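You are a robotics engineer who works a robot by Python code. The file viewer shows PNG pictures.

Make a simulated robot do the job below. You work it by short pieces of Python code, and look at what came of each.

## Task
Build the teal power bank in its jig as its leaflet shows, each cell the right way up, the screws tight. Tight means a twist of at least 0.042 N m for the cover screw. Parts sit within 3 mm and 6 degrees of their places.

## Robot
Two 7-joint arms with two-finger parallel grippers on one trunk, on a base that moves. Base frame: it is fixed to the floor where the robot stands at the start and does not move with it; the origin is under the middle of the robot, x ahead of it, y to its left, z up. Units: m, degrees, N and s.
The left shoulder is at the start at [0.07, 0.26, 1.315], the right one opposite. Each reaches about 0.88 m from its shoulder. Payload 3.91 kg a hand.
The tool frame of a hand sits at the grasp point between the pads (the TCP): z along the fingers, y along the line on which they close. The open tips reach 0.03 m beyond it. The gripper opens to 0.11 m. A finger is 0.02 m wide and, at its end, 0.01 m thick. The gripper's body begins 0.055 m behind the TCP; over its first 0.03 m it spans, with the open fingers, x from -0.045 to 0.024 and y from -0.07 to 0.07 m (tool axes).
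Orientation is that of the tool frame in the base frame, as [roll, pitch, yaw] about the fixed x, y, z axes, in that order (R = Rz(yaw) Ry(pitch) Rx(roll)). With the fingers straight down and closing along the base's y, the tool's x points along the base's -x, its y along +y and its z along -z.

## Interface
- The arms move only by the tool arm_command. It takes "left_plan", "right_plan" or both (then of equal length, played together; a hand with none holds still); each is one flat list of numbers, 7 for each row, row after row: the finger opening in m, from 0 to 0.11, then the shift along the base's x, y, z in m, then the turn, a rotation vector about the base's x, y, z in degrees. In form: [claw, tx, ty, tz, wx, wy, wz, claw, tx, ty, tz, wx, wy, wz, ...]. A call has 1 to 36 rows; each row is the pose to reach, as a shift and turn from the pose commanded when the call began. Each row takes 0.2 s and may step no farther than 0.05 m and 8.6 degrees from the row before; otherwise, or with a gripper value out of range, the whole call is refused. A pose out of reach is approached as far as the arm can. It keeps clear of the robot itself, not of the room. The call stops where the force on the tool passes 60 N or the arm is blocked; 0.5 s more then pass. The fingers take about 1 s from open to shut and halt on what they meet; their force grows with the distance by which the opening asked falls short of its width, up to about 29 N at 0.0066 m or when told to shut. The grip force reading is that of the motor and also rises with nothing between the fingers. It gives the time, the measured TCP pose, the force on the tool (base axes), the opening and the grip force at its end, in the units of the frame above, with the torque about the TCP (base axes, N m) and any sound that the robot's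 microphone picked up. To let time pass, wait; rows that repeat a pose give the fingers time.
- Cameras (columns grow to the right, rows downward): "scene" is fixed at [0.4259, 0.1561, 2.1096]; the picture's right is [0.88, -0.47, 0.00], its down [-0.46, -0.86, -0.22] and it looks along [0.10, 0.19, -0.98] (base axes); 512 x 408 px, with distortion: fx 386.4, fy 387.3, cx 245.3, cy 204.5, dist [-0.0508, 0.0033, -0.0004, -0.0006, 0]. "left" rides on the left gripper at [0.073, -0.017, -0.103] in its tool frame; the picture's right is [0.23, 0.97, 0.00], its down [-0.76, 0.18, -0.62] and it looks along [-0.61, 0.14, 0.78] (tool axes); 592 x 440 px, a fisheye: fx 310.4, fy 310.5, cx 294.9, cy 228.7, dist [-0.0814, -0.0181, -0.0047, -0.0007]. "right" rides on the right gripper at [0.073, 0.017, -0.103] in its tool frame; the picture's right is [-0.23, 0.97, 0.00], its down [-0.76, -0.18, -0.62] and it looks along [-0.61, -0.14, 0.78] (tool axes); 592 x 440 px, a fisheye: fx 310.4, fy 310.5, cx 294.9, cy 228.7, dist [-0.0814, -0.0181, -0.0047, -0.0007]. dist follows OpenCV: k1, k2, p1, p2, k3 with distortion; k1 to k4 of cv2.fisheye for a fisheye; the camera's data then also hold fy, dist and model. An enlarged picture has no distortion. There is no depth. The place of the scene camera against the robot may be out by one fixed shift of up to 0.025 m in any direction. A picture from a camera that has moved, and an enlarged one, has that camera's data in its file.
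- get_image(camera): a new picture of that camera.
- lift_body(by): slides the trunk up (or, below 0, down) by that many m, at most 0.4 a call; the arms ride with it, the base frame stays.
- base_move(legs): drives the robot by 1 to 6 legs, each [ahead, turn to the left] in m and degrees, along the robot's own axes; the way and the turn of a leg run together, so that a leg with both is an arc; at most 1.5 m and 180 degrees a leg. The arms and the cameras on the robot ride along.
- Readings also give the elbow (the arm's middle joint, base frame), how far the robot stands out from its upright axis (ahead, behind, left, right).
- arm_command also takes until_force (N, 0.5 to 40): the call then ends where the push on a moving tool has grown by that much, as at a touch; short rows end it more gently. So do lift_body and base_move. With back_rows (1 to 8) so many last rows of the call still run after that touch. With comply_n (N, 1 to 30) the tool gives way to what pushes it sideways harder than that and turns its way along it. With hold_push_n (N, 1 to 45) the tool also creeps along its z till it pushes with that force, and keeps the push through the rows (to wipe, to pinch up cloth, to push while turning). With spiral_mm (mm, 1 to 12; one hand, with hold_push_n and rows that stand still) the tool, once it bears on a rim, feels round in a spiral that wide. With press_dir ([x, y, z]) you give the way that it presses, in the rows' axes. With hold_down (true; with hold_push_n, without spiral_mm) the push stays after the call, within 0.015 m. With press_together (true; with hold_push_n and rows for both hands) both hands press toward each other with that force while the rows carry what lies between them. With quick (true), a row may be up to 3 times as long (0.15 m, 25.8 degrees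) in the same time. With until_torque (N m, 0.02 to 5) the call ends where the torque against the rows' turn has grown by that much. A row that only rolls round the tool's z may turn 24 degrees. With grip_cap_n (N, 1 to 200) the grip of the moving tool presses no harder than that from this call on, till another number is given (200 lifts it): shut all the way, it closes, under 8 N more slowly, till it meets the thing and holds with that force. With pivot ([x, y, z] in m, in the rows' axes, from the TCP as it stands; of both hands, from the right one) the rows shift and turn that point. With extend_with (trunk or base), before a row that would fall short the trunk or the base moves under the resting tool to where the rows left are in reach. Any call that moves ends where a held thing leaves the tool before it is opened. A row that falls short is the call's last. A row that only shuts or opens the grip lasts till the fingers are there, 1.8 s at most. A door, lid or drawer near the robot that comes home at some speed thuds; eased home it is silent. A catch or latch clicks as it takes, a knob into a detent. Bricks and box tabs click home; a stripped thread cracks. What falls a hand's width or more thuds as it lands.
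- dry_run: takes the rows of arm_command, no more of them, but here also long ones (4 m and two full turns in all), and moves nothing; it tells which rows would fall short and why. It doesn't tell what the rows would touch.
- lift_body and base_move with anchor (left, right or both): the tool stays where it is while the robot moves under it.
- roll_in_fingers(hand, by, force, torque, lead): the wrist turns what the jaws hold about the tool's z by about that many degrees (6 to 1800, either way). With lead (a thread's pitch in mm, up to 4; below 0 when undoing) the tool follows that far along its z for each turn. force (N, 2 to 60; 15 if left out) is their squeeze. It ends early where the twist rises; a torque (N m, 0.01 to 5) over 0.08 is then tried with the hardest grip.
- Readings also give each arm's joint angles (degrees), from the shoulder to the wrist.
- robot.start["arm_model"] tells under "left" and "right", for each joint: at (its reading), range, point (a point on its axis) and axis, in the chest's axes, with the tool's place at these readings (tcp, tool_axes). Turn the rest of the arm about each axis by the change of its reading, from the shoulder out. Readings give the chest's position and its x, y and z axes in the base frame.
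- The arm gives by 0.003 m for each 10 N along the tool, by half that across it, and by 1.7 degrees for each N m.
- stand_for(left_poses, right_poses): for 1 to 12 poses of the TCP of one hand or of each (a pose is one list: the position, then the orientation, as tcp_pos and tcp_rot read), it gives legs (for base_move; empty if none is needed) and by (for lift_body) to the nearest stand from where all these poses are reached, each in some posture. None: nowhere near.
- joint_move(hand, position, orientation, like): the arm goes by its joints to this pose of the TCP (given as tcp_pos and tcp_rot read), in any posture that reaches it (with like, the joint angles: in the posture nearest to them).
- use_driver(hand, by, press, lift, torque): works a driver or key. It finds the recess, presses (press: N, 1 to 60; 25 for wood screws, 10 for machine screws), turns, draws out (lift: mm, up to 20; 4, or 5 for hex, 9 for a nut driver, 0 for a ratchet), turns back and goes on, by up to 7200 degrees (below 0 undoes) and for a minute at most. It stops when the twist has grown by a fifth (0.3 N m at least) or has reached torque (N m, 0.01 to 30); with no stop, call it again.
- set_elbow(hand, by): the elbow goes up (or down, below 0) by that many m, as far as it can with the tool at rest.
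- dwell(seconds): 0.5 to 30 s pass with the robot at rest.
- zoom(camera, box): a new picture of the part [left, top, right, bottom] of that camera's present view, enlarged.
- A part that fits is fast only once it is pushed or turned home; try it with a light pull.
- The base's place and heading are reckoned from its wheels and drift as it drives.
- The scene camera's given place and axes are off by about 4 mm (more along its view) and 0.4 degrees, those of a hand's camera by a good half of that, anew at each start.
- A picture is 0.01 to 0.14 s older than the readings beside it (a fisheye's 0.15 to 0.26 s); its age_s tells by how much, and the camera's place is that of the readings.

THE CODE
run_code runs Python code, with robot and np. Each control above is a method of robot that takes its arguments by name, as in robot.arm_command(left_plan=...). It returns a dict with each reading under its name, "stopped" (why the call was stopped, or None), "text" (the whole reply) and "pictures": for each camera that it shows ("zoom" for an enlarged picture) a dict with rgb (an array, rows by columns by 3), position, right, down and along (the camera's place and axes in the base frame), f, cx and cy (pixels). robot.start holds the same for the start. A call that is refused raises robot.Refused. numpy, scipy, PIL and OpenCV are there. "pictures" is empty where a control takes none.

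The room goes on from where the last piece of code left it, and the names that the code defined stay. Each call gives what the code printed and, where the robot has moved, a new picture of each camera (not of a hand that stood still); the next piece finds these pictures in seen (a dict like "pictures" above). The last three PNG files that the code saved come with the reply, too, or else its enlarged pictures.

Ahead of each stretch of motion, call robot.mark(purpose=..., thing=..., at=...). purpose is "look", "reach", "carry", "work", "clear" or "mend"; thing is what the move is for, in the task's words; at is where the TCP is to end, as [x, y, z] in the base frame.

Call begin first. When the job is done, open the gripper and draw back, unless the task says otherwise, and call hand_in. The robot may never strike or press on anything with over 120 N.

Request:
begin()

```text
The code runs in /workdir/runs/start0.
time: 0.0
left_tcp_pos: [0.5142, 0.3985, 1.1952]
left_tcp_rot: [-180.0, 0.1, 180.0]
left_ft_force: [0.5, -0.4, -0.1]
left_moment: [0.0, 0.0, 0.01]
left_width: 0.1101
left_grip_force: 0.0
left_joint angles: [-41.7, 140.5, 34.9, 101.4, -63.6, 30.8, 141.5]
left_elbow: [0.289, 0.4884, 1.5251]
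right_tcp_pos: [0.4446, -0.1036, 1.1897]
right_tcp_rot: [-180.0, 0.0, -179.9]
right_ft_force: [0.0, 0.2, 0.7]
right_moment: [0.0, 0.0, 0.02]
right_width: 0.1101
right_grip_force: 0.0
right_joint angles: [121.0, 16.3, -103.6, 115.3, -72.9, 24.9, -170.8]
right_elbow: [0.392, -0.3381, 1.4993]
trunk travel left (down, up): [-0.825, 0.115]
robot x, y, heading: [0.0027, 0.001, 0.0]
stands out: [0.567, 0.284, 0.571, 0.403]
chest position: [-0.0004, 0.0003, 1.3142]
chest axes: [[1.0, 0.0, -0.0002], [0.0, 1.0, -0.0001], [0.0002, 0.0001, 1.0]]
at 0 s; pictures: scene, right, left
```

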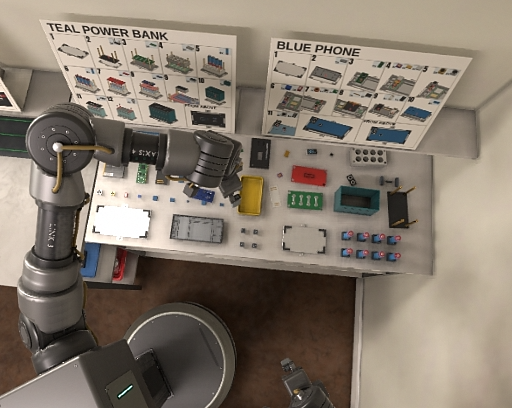

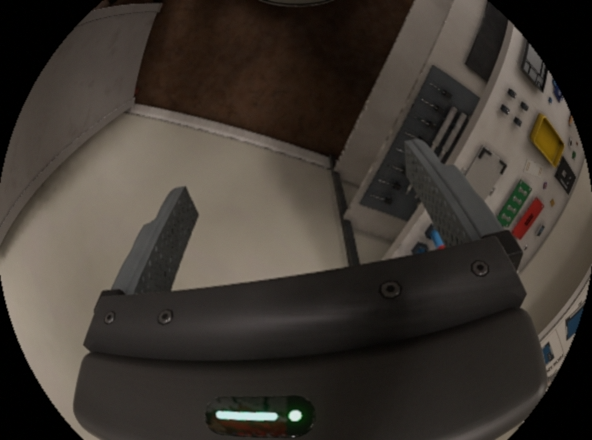

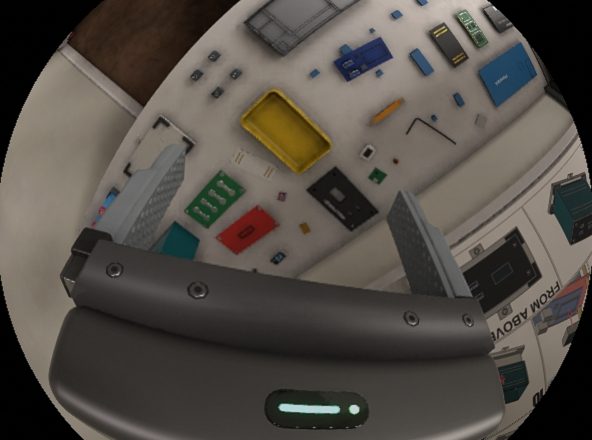

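```python
from PIL import Image
import numpy as np
print(robot.start.keys())
print(robot.start['arm_model'])
def zsave(cam, box, name):
    r = robot.zoom(camera=cam, box=box)
    p = r['pictures']['zoom']
    Image.fromarray(p['rgb']).save(name)
    print(name, p['rgb'].shape, {k:v for k,v in p.items() if k!='rgb'})
    return p
z1=zsave('scene',[40,10,250,140],'a1.png')
z2=zsave('scene',[230,130,440,285],'a2.png')
z3=zsave('scene',[80,130,290,285],'a3.png')
```

```text
dict_keys(['stopped', 'text', 'time', 'left_tcp_pos', 'left_tcp_rot', 'left_ft_force', 'left_moment', 'left_width', 'left_grip_force', 'left_joint angles', 'left_elbow', 'right_tcp_pos', 'right_tcp_rot', 'right_ft_force', 'right_moment', 'right_width', 'right_grip_force', 'right_joint angles', 'right_elbow', 'trunk travel left (down, up)', 'robot x, y, heading', 'stands out', 'chest position', 'chest axes', 'pictures', 'arm_model'])
{'left': {'at': [-41.65, 140.54, 34.94, 101.4, -63.65, 30.77, 141.46], 'range': [[-66.0, 170.0], [-23.0, 147.0], [-147.0, 147.0], [2.0, 144.0], [-84.0, 84.0], [-115.0, 115.0], [-172.0, 172.0]], 'point': [[0.0698, 0.1876, 0.0001], [0.0698, 0.26, 0.0001], [0.128, 0.3321, 0.0656], [0.2904, 0.4867, 0.21], [0.4821, 0.3736, 0.1374], [0.5131, 0.3983, 0.0707], [0.5131, 0.3983, 0.0157]], 'axis': [[0.0, -1.0, -0.0001], [0.7473, 0.0001, -0.6645], [-0.513, -0.6355, -0.577], [0.0818, 0.633, -0.7699], [-0.6718, -0.5355, -0.5117], [-0.6234, 0.7819, 0.0], [-0.0001, -0.0001, 1.0]], 'slides': [False, False, False, False, False, False, False], 'tcp': [0.5131, 0.3984, -0.1193], 'tool_axes': [[-1.0, -0.0004, -0.0001], [-0.0004, 1.0, 0.0001], [0.0001, 0.0001, -1.0]]}, 'right': {'at': [121.03, 16.29, -103.62, 115.3, -72.89, 24.89, -170.76], 'range': [[-66.0, 170.0], [-23.0, 147.0], [-147.0, 147.0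], [2.0, 144.0], [-84.0, 84.0], [-115.0, 115.0], [-172.0, 172.0]], 'point': [[0.0698, -0.188, 0.0001], [0.0698, -0.2603, 0.0001], [0.1631, -0.2922, 0.0562], [0.392, -0.3375, 0.1855], [0.4126, -0.1095, 0.1366], [0.4449, -0.1042, 0.0663], [0.4449, -0.1042, 0.0113]], 'axis': [[0.0, -1.0, -0.0001], [0.5157, 0.0001, -0.8568], [0.8224, -0.2805, 0.495], [-0.4446, 0.2259, 0.8668], [0.8952, 0.145, 0.4214], [-0.16, 0.9871, 0.0002], [0.0006, 0.0003, -1.0]], 'slides': [False, False, False, False, False, False, False], 'tcp': [0.445, -0.1042, -0.1237], 'tool_axes': [[-1.0, 0.0006, -0.0006], [0.0006, 1.0, 0.0003], [0.0006, 0.0003, -1.0]]}}
a1.png (410, 512, 3) {'position': array([0.4259, 0.1561, 2.1096]), 'right': array([ 0.8845, -0.4666,  0.    ]), 'down': array([-0.4551, -0.8628, -0.2202]), 'along': array([ 0.1027,  0.1947, -0.9755]), 'f': 917.8, 'cx': 500.5, 'cy': 517.8, 'age_s': 0.068}
a2.png (410, 512, 3) {'position': array([0.4259, 0.1561, 2.1096]), 'right': array([ 0.8845, -0.4666,  0.    ]), 'down': array([-0.4551, -0.8628, -0.2202]), 'along': array([ 0.1027,  0.1947, -0.9755]), 'f': 927.7, 'cx': 36.7, 'cy': 197.3, 'age_s': 0.068}
a3.png (410, 512, 3) {'position': array([0.4259, 0.1561, 2.1096]), 'right': array([ 0.8845, -0.4666,  0.    ]), 'down': array([-0.4551, -0.8628, -0.2202]), 'along': array([ 0.1027,  0.1947, -0.9755]), 'f': 933.4, 'cx': 403.5, 'cy': 197.3, 'age_s': 0.068}
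at 0 s; pictures: a1.png, a2.png, a3.png
```

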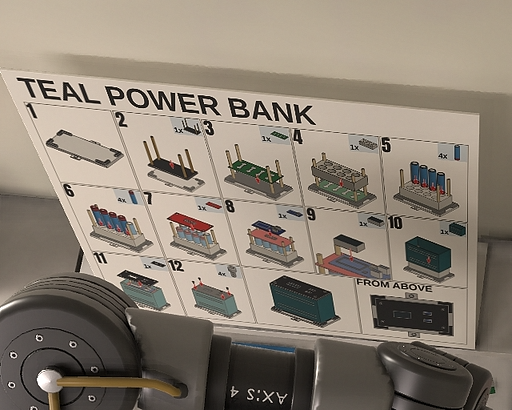

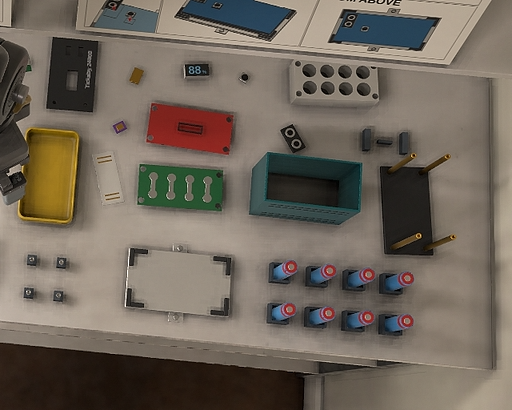

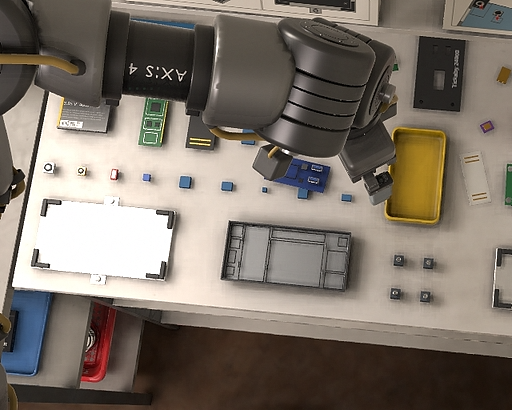

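```python
def zs(cam, box, name, scale=2):
    r = robot.zoom(camera=cam, box=box)
    p = r['pictures']['zoom']
    im=Image.fromarray(p['rgb'])
    im=im.resize((int(im.width*scale),int(im.height*scale)),Image.LANCZOS)
    im.save(name)
    print(name, p['rgb'].shape, {k:v for k,v in p.items() if k!='rgb'})
    return p
zs('scene',[45,30,130,98],'a1.png')
zs('scene',[100,35,185,103],'a2.png')
zs('scene',[160,40,245,108],'a3.png')
```

```text
a1.png (410, 512, 3) {'position': array([0.4259, 0.1561, 2.1096]), 'right': array([ 0.8845, -0.4666,  0.    ]), 'down': array([-0.4551, -0.8628, -0.2202]), 'along': array([ 0.1027,  0.1947, -0.9755]), 'f': 2227.4, 'cx': 1181.4, 'cy': 1026.7, 'age_s': 0.068}
a2.png (410, 512, 3) {'position': array([0.4259, 0.1561, 2.1096]), 'right': array([ 0.8845, -0.4666,  0.    ]), 'down': array([-0.4551, -0.8628, -0.2202]), 'along': array([ 0.1027,  0.1947, -0.9755]), 'f': 2257.9, 'cx': 864.1, 'cy': 1003.9, 'age_s': 0.068}
a3.png (410, 512, 3) {'position': array([0.4259, 0.1561, 2.1096]), 'right': array([ 0.8845, -0.4666,  0.    ]), 'down': array([-0.4551, -0.8628, -0.2202]), 'along': array([ 0.1027,  0.1947, -0.9755]), 'f': 2280.7, 'cx': 511.1, 'cy': 979.4, 'age_s': 0.068}
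at 0 s; pictures: a1.png, a2.png, a3.png
```

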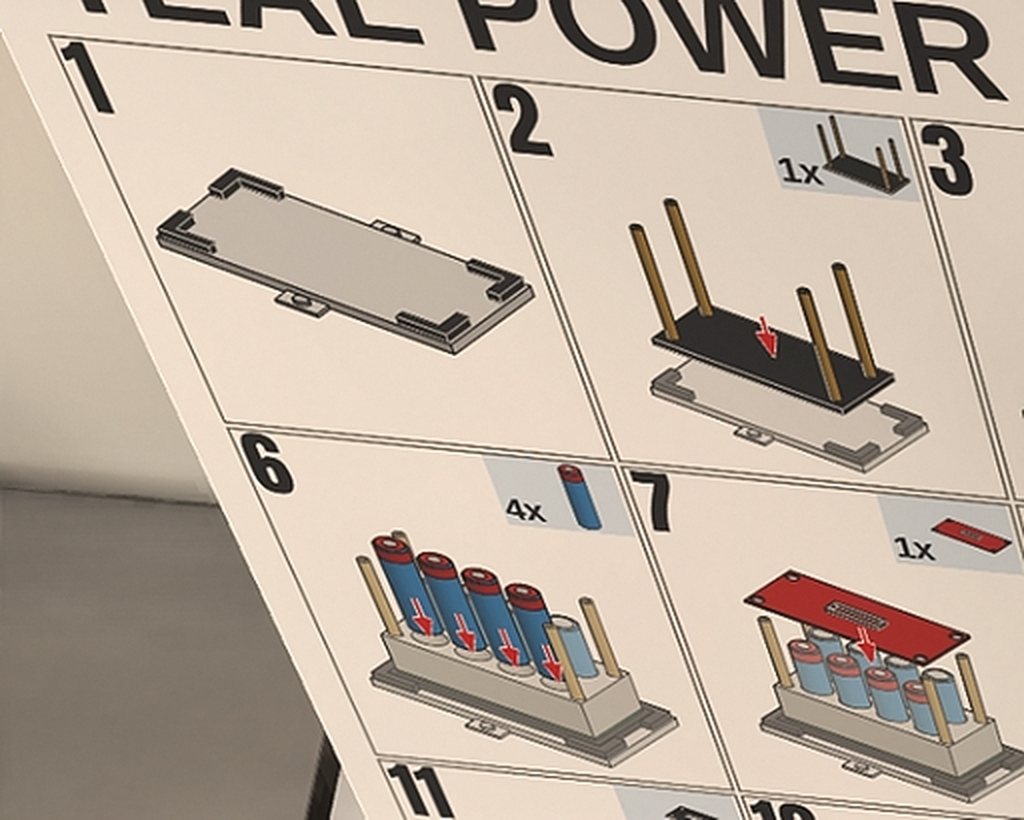

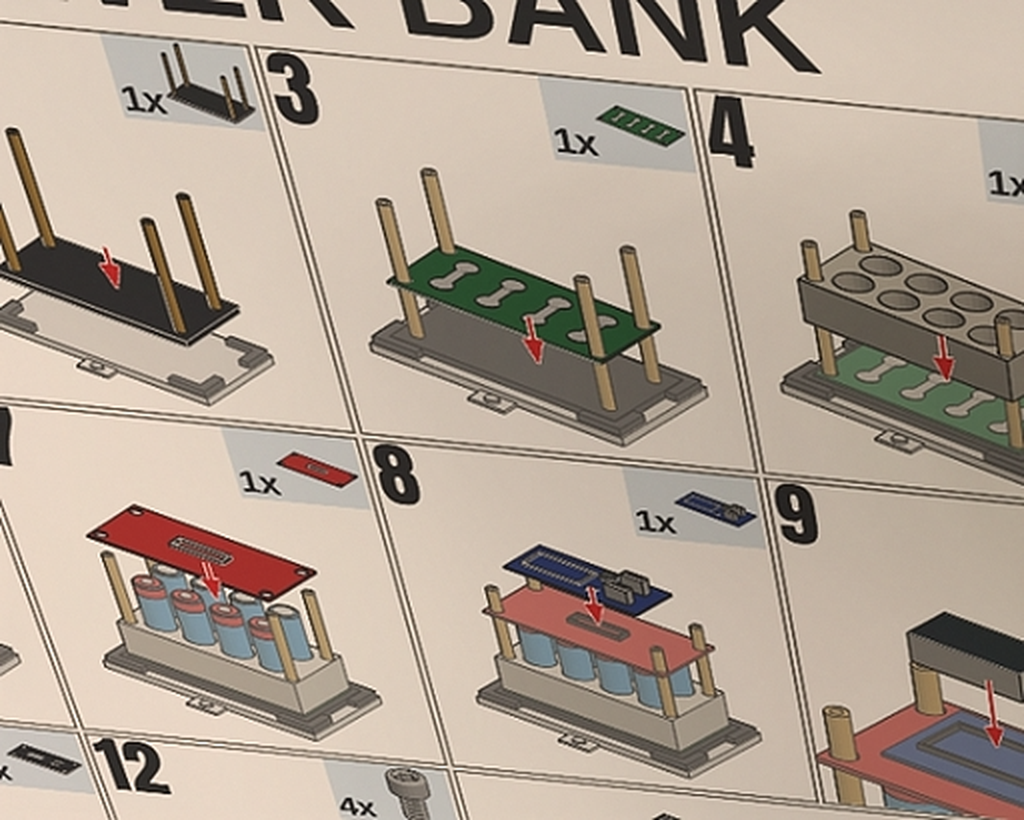

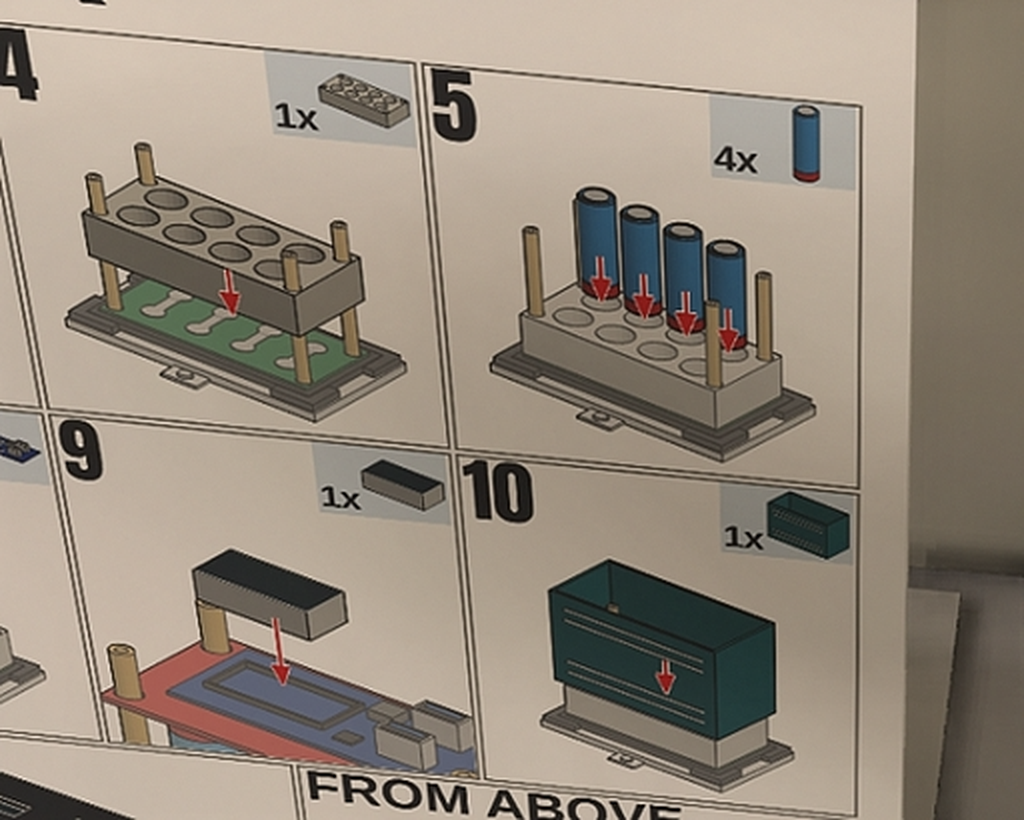

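```python
zs('scene',[60,65,145,133],'a1.png')
zs('scene',[110,68,195,136],'a2.png')
zs('scene',[160,70,245,138],'a3.png')
```

```text
a1.png (410, 512, 3) {'position': array([0.4259, 0.1561, 2.1096]), 'right': array([ 0.8845, -0.4666,  0.    ]), 'down': array([-0.4551, -0.8628, -0.2202]), 'along': array([ 0.1027,  0.1947, -0.9755]), 'f': 2253.4, 'cx': 1099.5, 'cy': 826.5, 'age_s': 0.068}
a2.png (410, 512, 3) {'position': array([0.4259, 0.1561, 2.1096]), 'right': array([ 0.8845, -0.4666,  0.    ]), 'down': array([-0.4551, -0.8628, -0.2202]), 'along': array([ 0.1027,  0.1947, -0.9755]), 'f': 2283.6, 'cx': 809.2, 'cy': 814.5, 'age_s': 0.068}
a3.png (410, 512, 3) {'position': array([0.4259, 0.1561, 2.1096]), 'right': array([ 0.8845, -0.4666,  0.    ]), 'down': array([-0.4551, -0.8628, -0.2202]), 'along': array([ 0.1027,  0.1947, -0.9755]), 'f': 2298.2, 'cx': 512.3, 'cy': 804.5, 'age_s': 0.068}
at 0 s; pictures: a1.png, a2.png, a3.png
```

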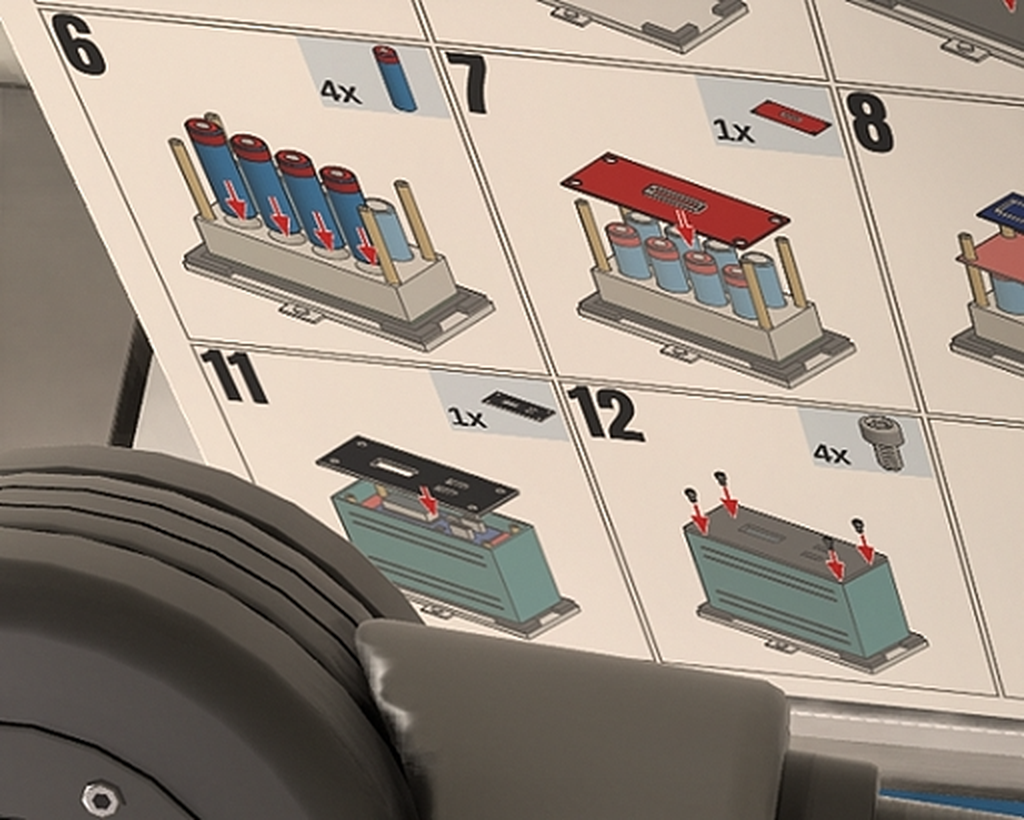

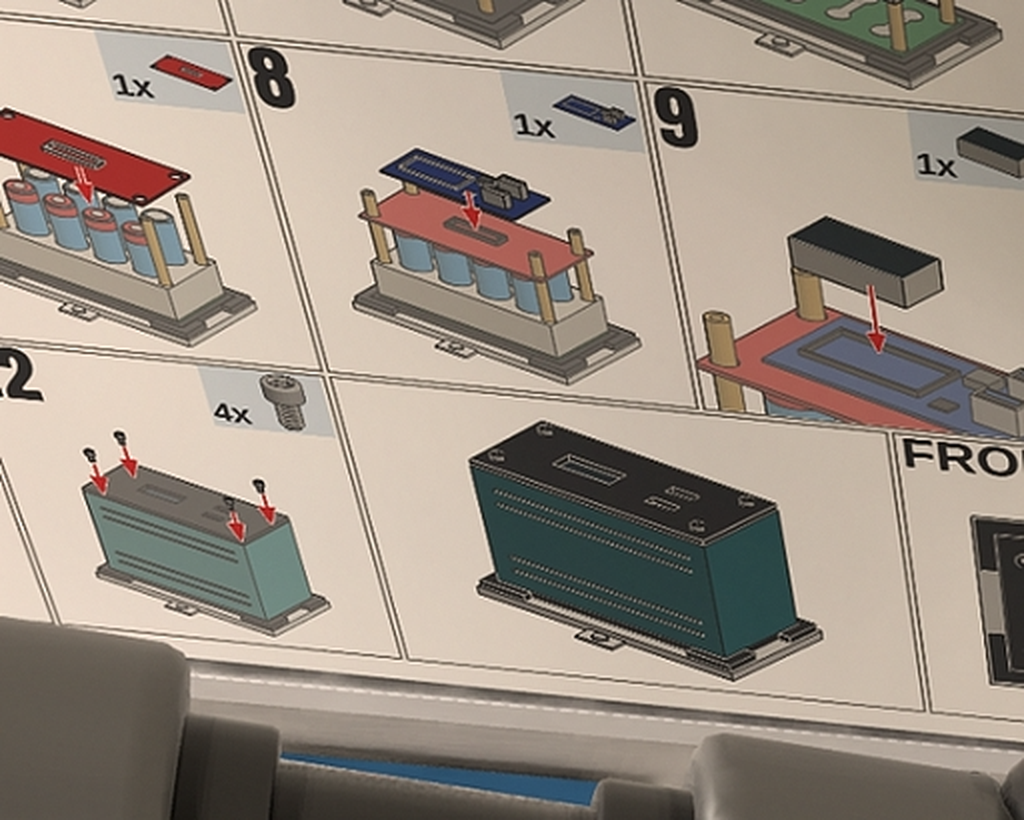

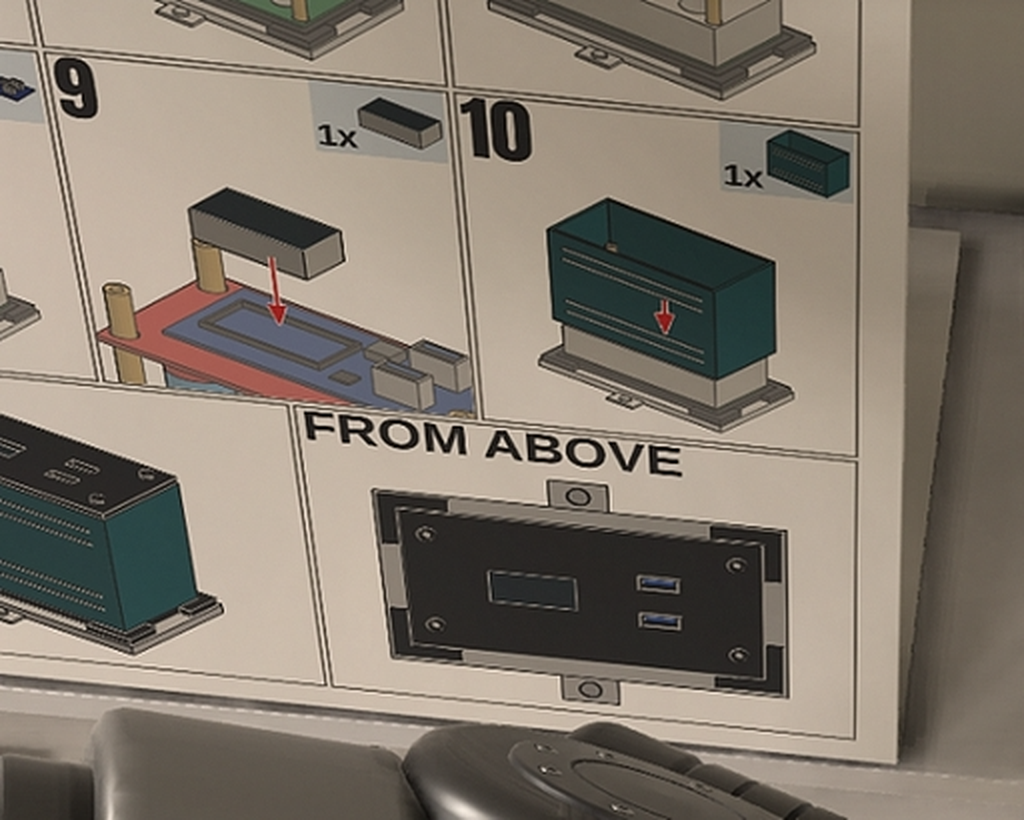

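```python
zs('scene',[335,140,420,208],'a1.png')
zs('scene',[335,200,420,268],'a2.png')
zs('scene',[265,135,350,203],'a3.png')
```

```text
a1.png (410, 512, 3) {'position': array([0.4259, 0.1561, 2.1096]), 'right': array([ 0.8845, -0.4666,  0.    ]), 'down': array([-0.4551, -0.8628, -0.2202]), 'along': array([ 0.1027,  0.1947, -0.9755]), 'f': 2276.2, 'cx': -530.2, 'cy': 385.9, 'age_s': 0.068}
a2.png (410, 512, 3) {'position': array([0.4259, 0.1561, 2.1096]), 'right': array([ 0.8845, -0.4666,  0.    ]), 'down': array([-0.4551, -0.8628, -0.2202]), 'along': array([ 0.1027,  0.1947, -0.9755]), 'f': 2273.8, 'cx': -529.6, 'cy': 28.9, 'age_s': 0.068}
a3.png (410, 512, 3) {'position': array([0.4259, 0.1561, 2.1096]), 'right': array([ 0.8845, -0.4666,  0.    ]), 'down': array([-0.4551, -0.8628, -0.2202]), 'along': array([ 0.1027,  0.1947, -0.9755]), 'f': 2311.1, 'cx': -118.0, 'cy': 417.7, 'age_s': 0.068}
at 0 s; pictures: a1.png, a2.png, a3.png
```

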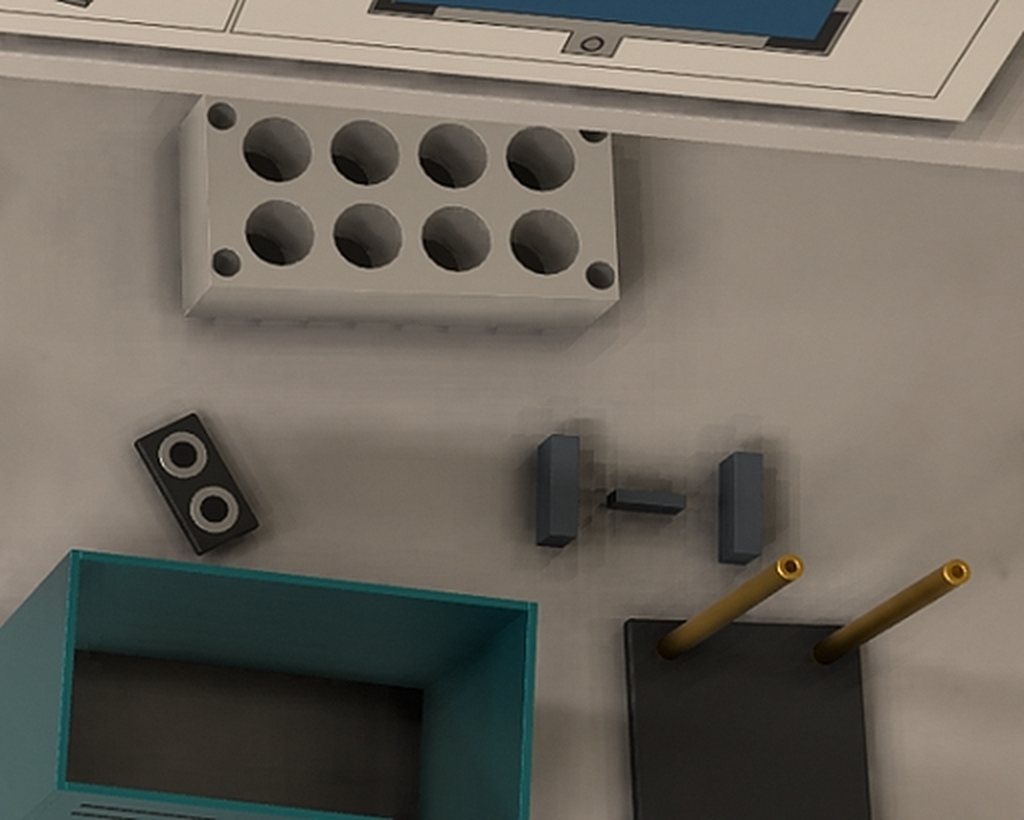

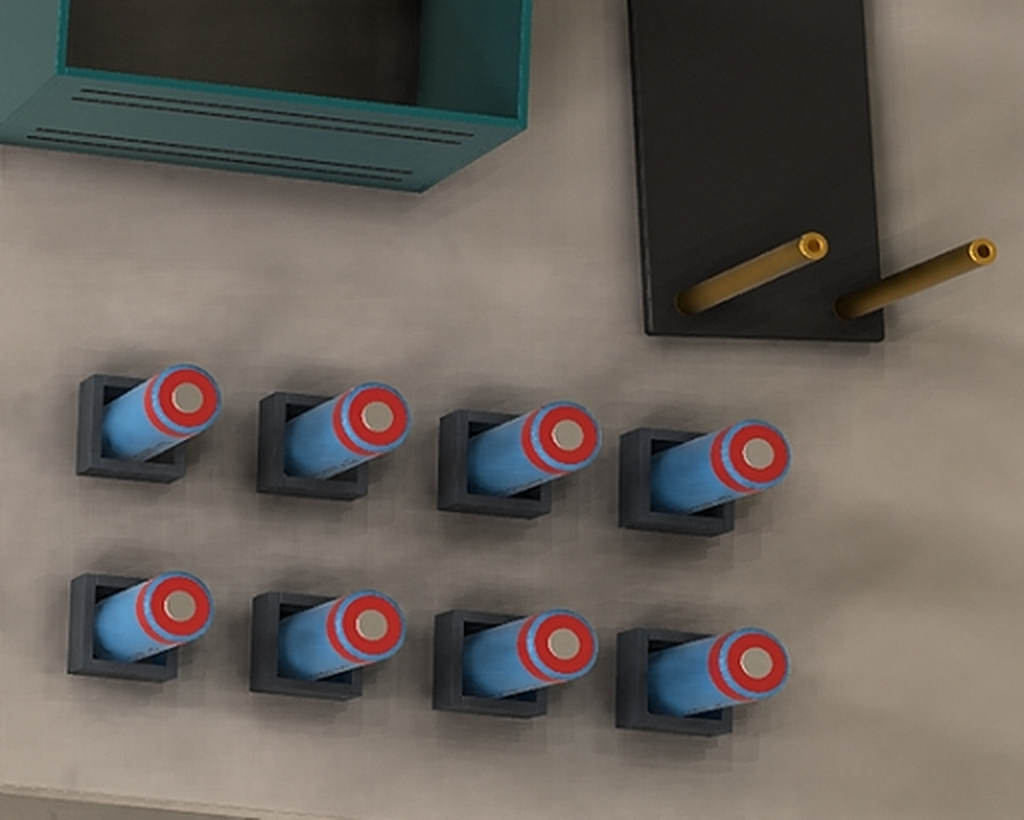

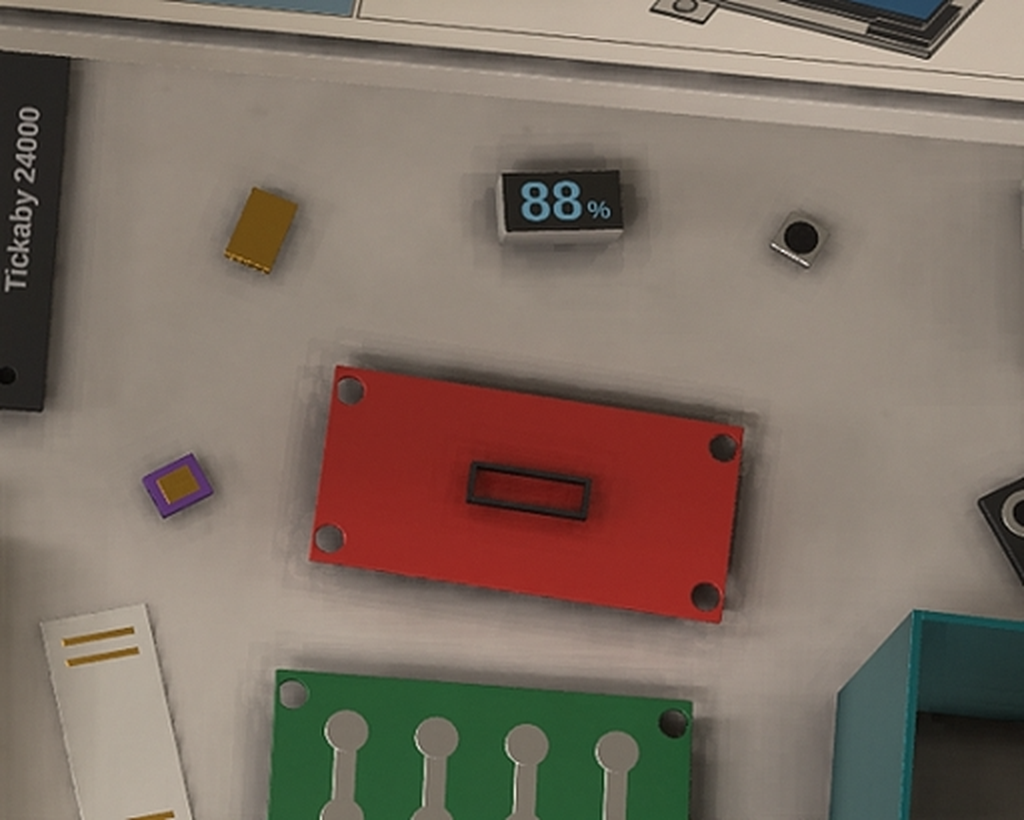

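```python
zs('scene',[265,195,350,263],'a1.png')
zs('scene',[200,135,285,203],'a2.png')
zs('scene',[190,190,275,258],'a3.png')
```

```text
a1.png (410, 512, 3) {'position': array([0.4259, 0.1561, 2.1096]), 'right': array([ 0.8845, -0.4666,  0.    ]), 'down': array([-0.4551, -0.8628, -0.2202]), 'along': array([ 0.1027,  0.1947, -0.9755]), 'f': 2311.1, 'cx': -118.0, 'cy': 57.4, 'age_s': 0.068}
a2.png (410, 512, 3) {'position': array([0.4259, 0.1561, 2.1096]), 'right': array([ 0.8845, -0.4666,  0.    ]), 'down': array([-0.4551, -0.8628, -0.2202]), 'along': array([ 0.1027,  0.1947, -0.9755]), 'f': 2323.0, 'cx': 272.8, 'cy': 418.1, 'age_s': 0.068}
a3.png (410, 512, 3) {'position': array([0.4259, 0.1561, 2.1096]), 'right': array([ 0.8845, -0.4666,  0.    ]), 'down': array([-0.4551, -0.8628, -0.2202]), 'along': array([ 0.1027,  0.1947, -0.9755]), 'f': 2323.0, 'cx': 332.8, 'cy': 87.5, 'age_s': 0.068}
at 0 s; pictures: a1.png, a2.png, a3.png
```

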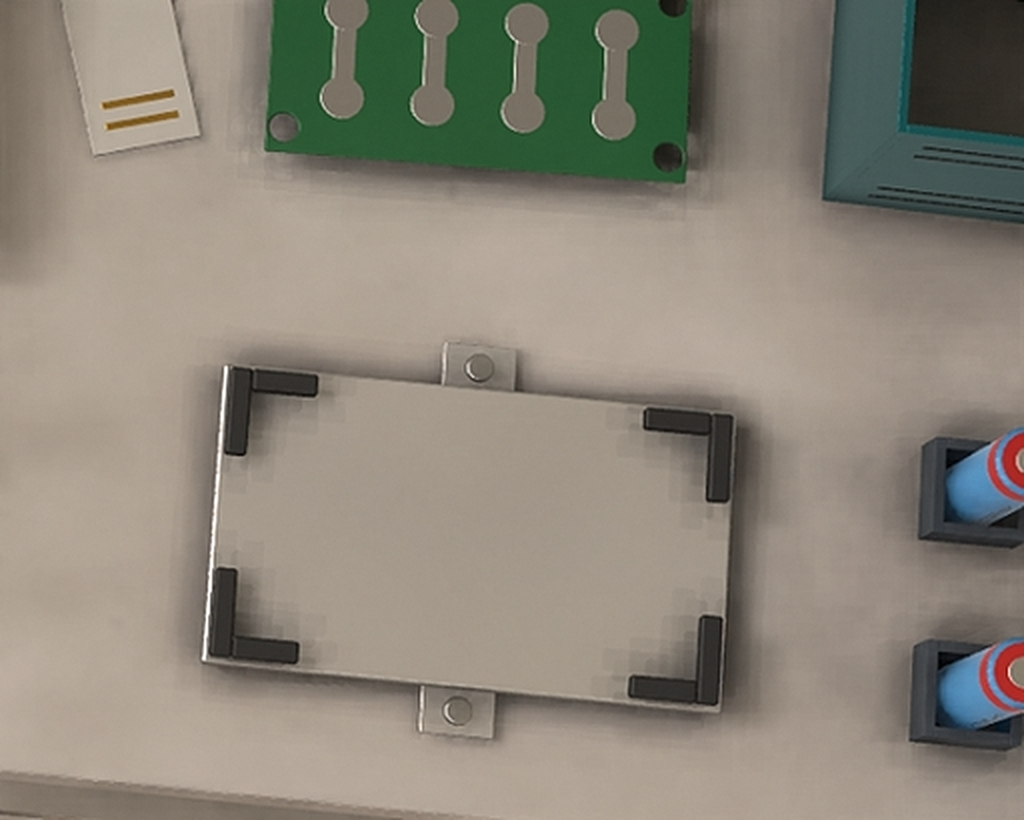

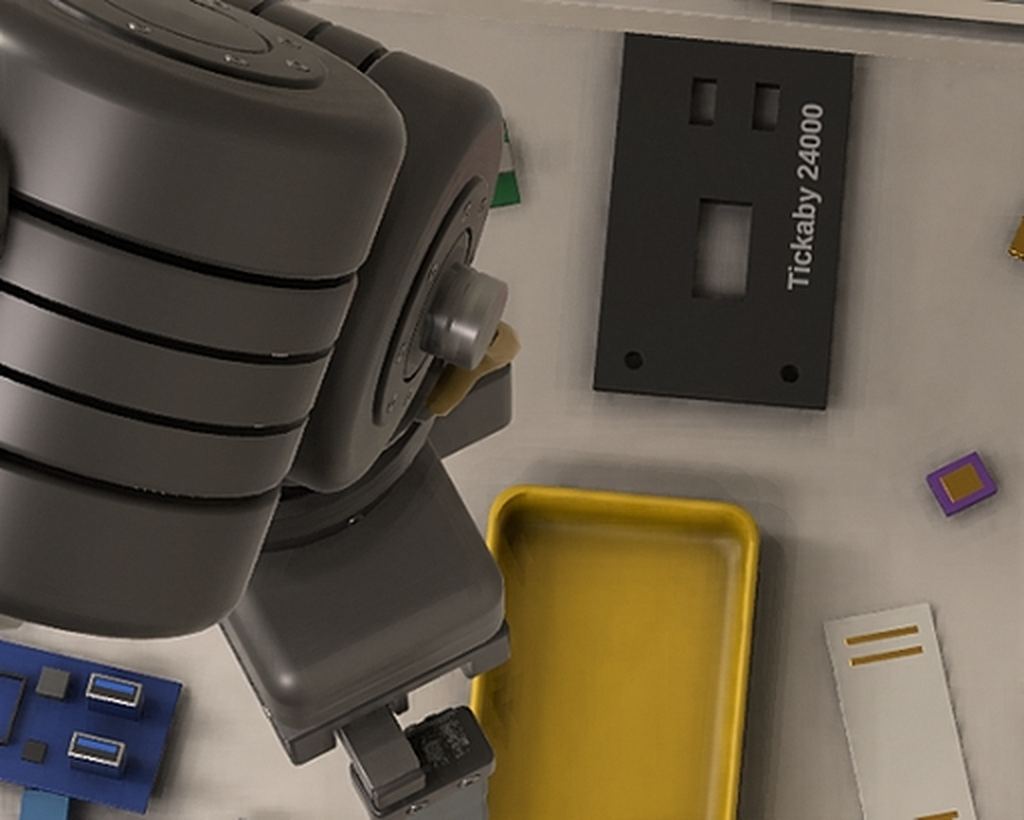

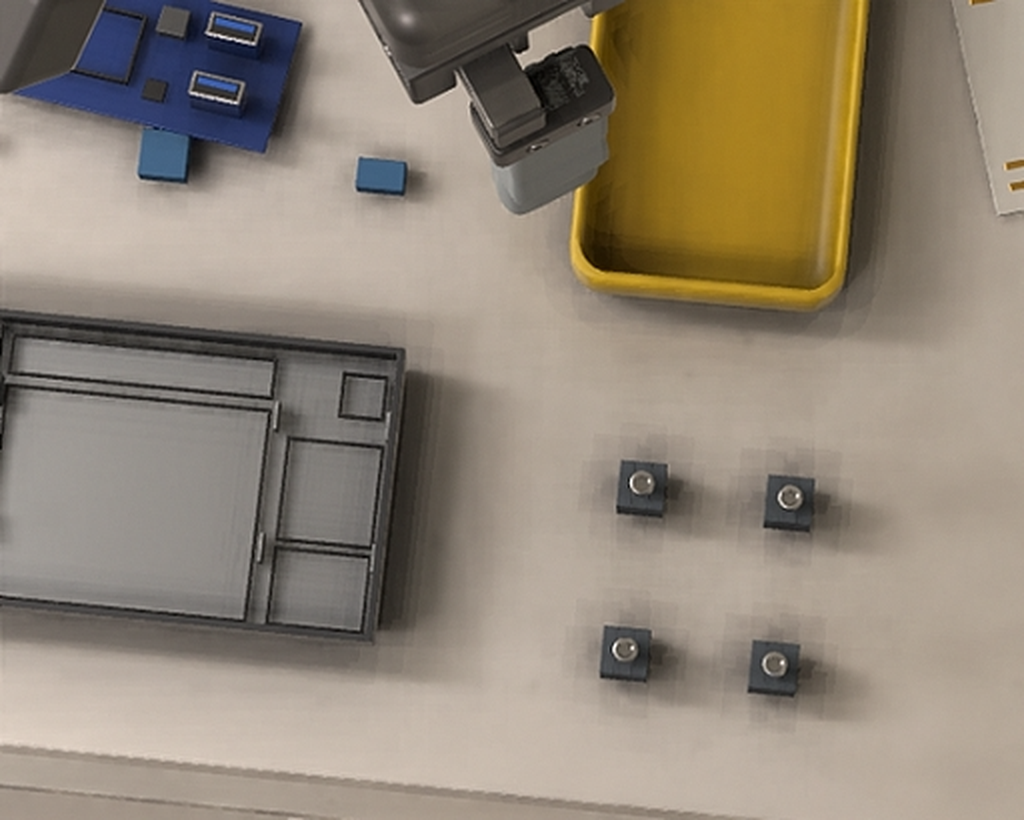

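```python
zs('left',[290,0,560,200],'a1.png')
zs('left',[170,100,410,280],'a2.png')
zs('right',[330,40,560,250],'a3.png')
```

```text
a1.png (592, 592, 3) {'position': array([0.4411, 0.3791, 1.2984]), 'right': array([-2.267e-01,  9.739e-01,  5.000e-04]), 'down': array([0.7606, 0.1767, 0.6247]), 'along': array([ 0.6083,  0.1421, -0.7808]), 'f': 273.3, 'cx': 5.6, 'cy': 586.0, 'age_s': 0.171}
a2.png (592, 592, 3) {'position': array([0.4411, 0.3791, 1.2984]), 'right': array([-2.267e-01,  9.739e-01,  5.000e-04]), 'down': array([0.7606, 0.1767, 0.6247]), 'along': array([ 0.6083,  0.1421, -0.7808]), 'f': 655.8, 'cx': 309.9, 'cy': 396.6, 'age_s': 0.171}
a3.png (592, 592, 3) {'position': array([ 0.372 , -0.0882,  1.2938]), 'right': array([ 2.275e-01,  9.737e-01, -3.000e-04]), 'down': array([ 0.7624, -0.1779,  0.6222]), 'along': array([ 0.6057, -0.1419, -0.7829]), 'f': 262.6, 'cx': 28.8, 'cy': 562.9, 'age_s': 0.257}
at 0 s; pictures: a1.png, a2.png, a3.png
```

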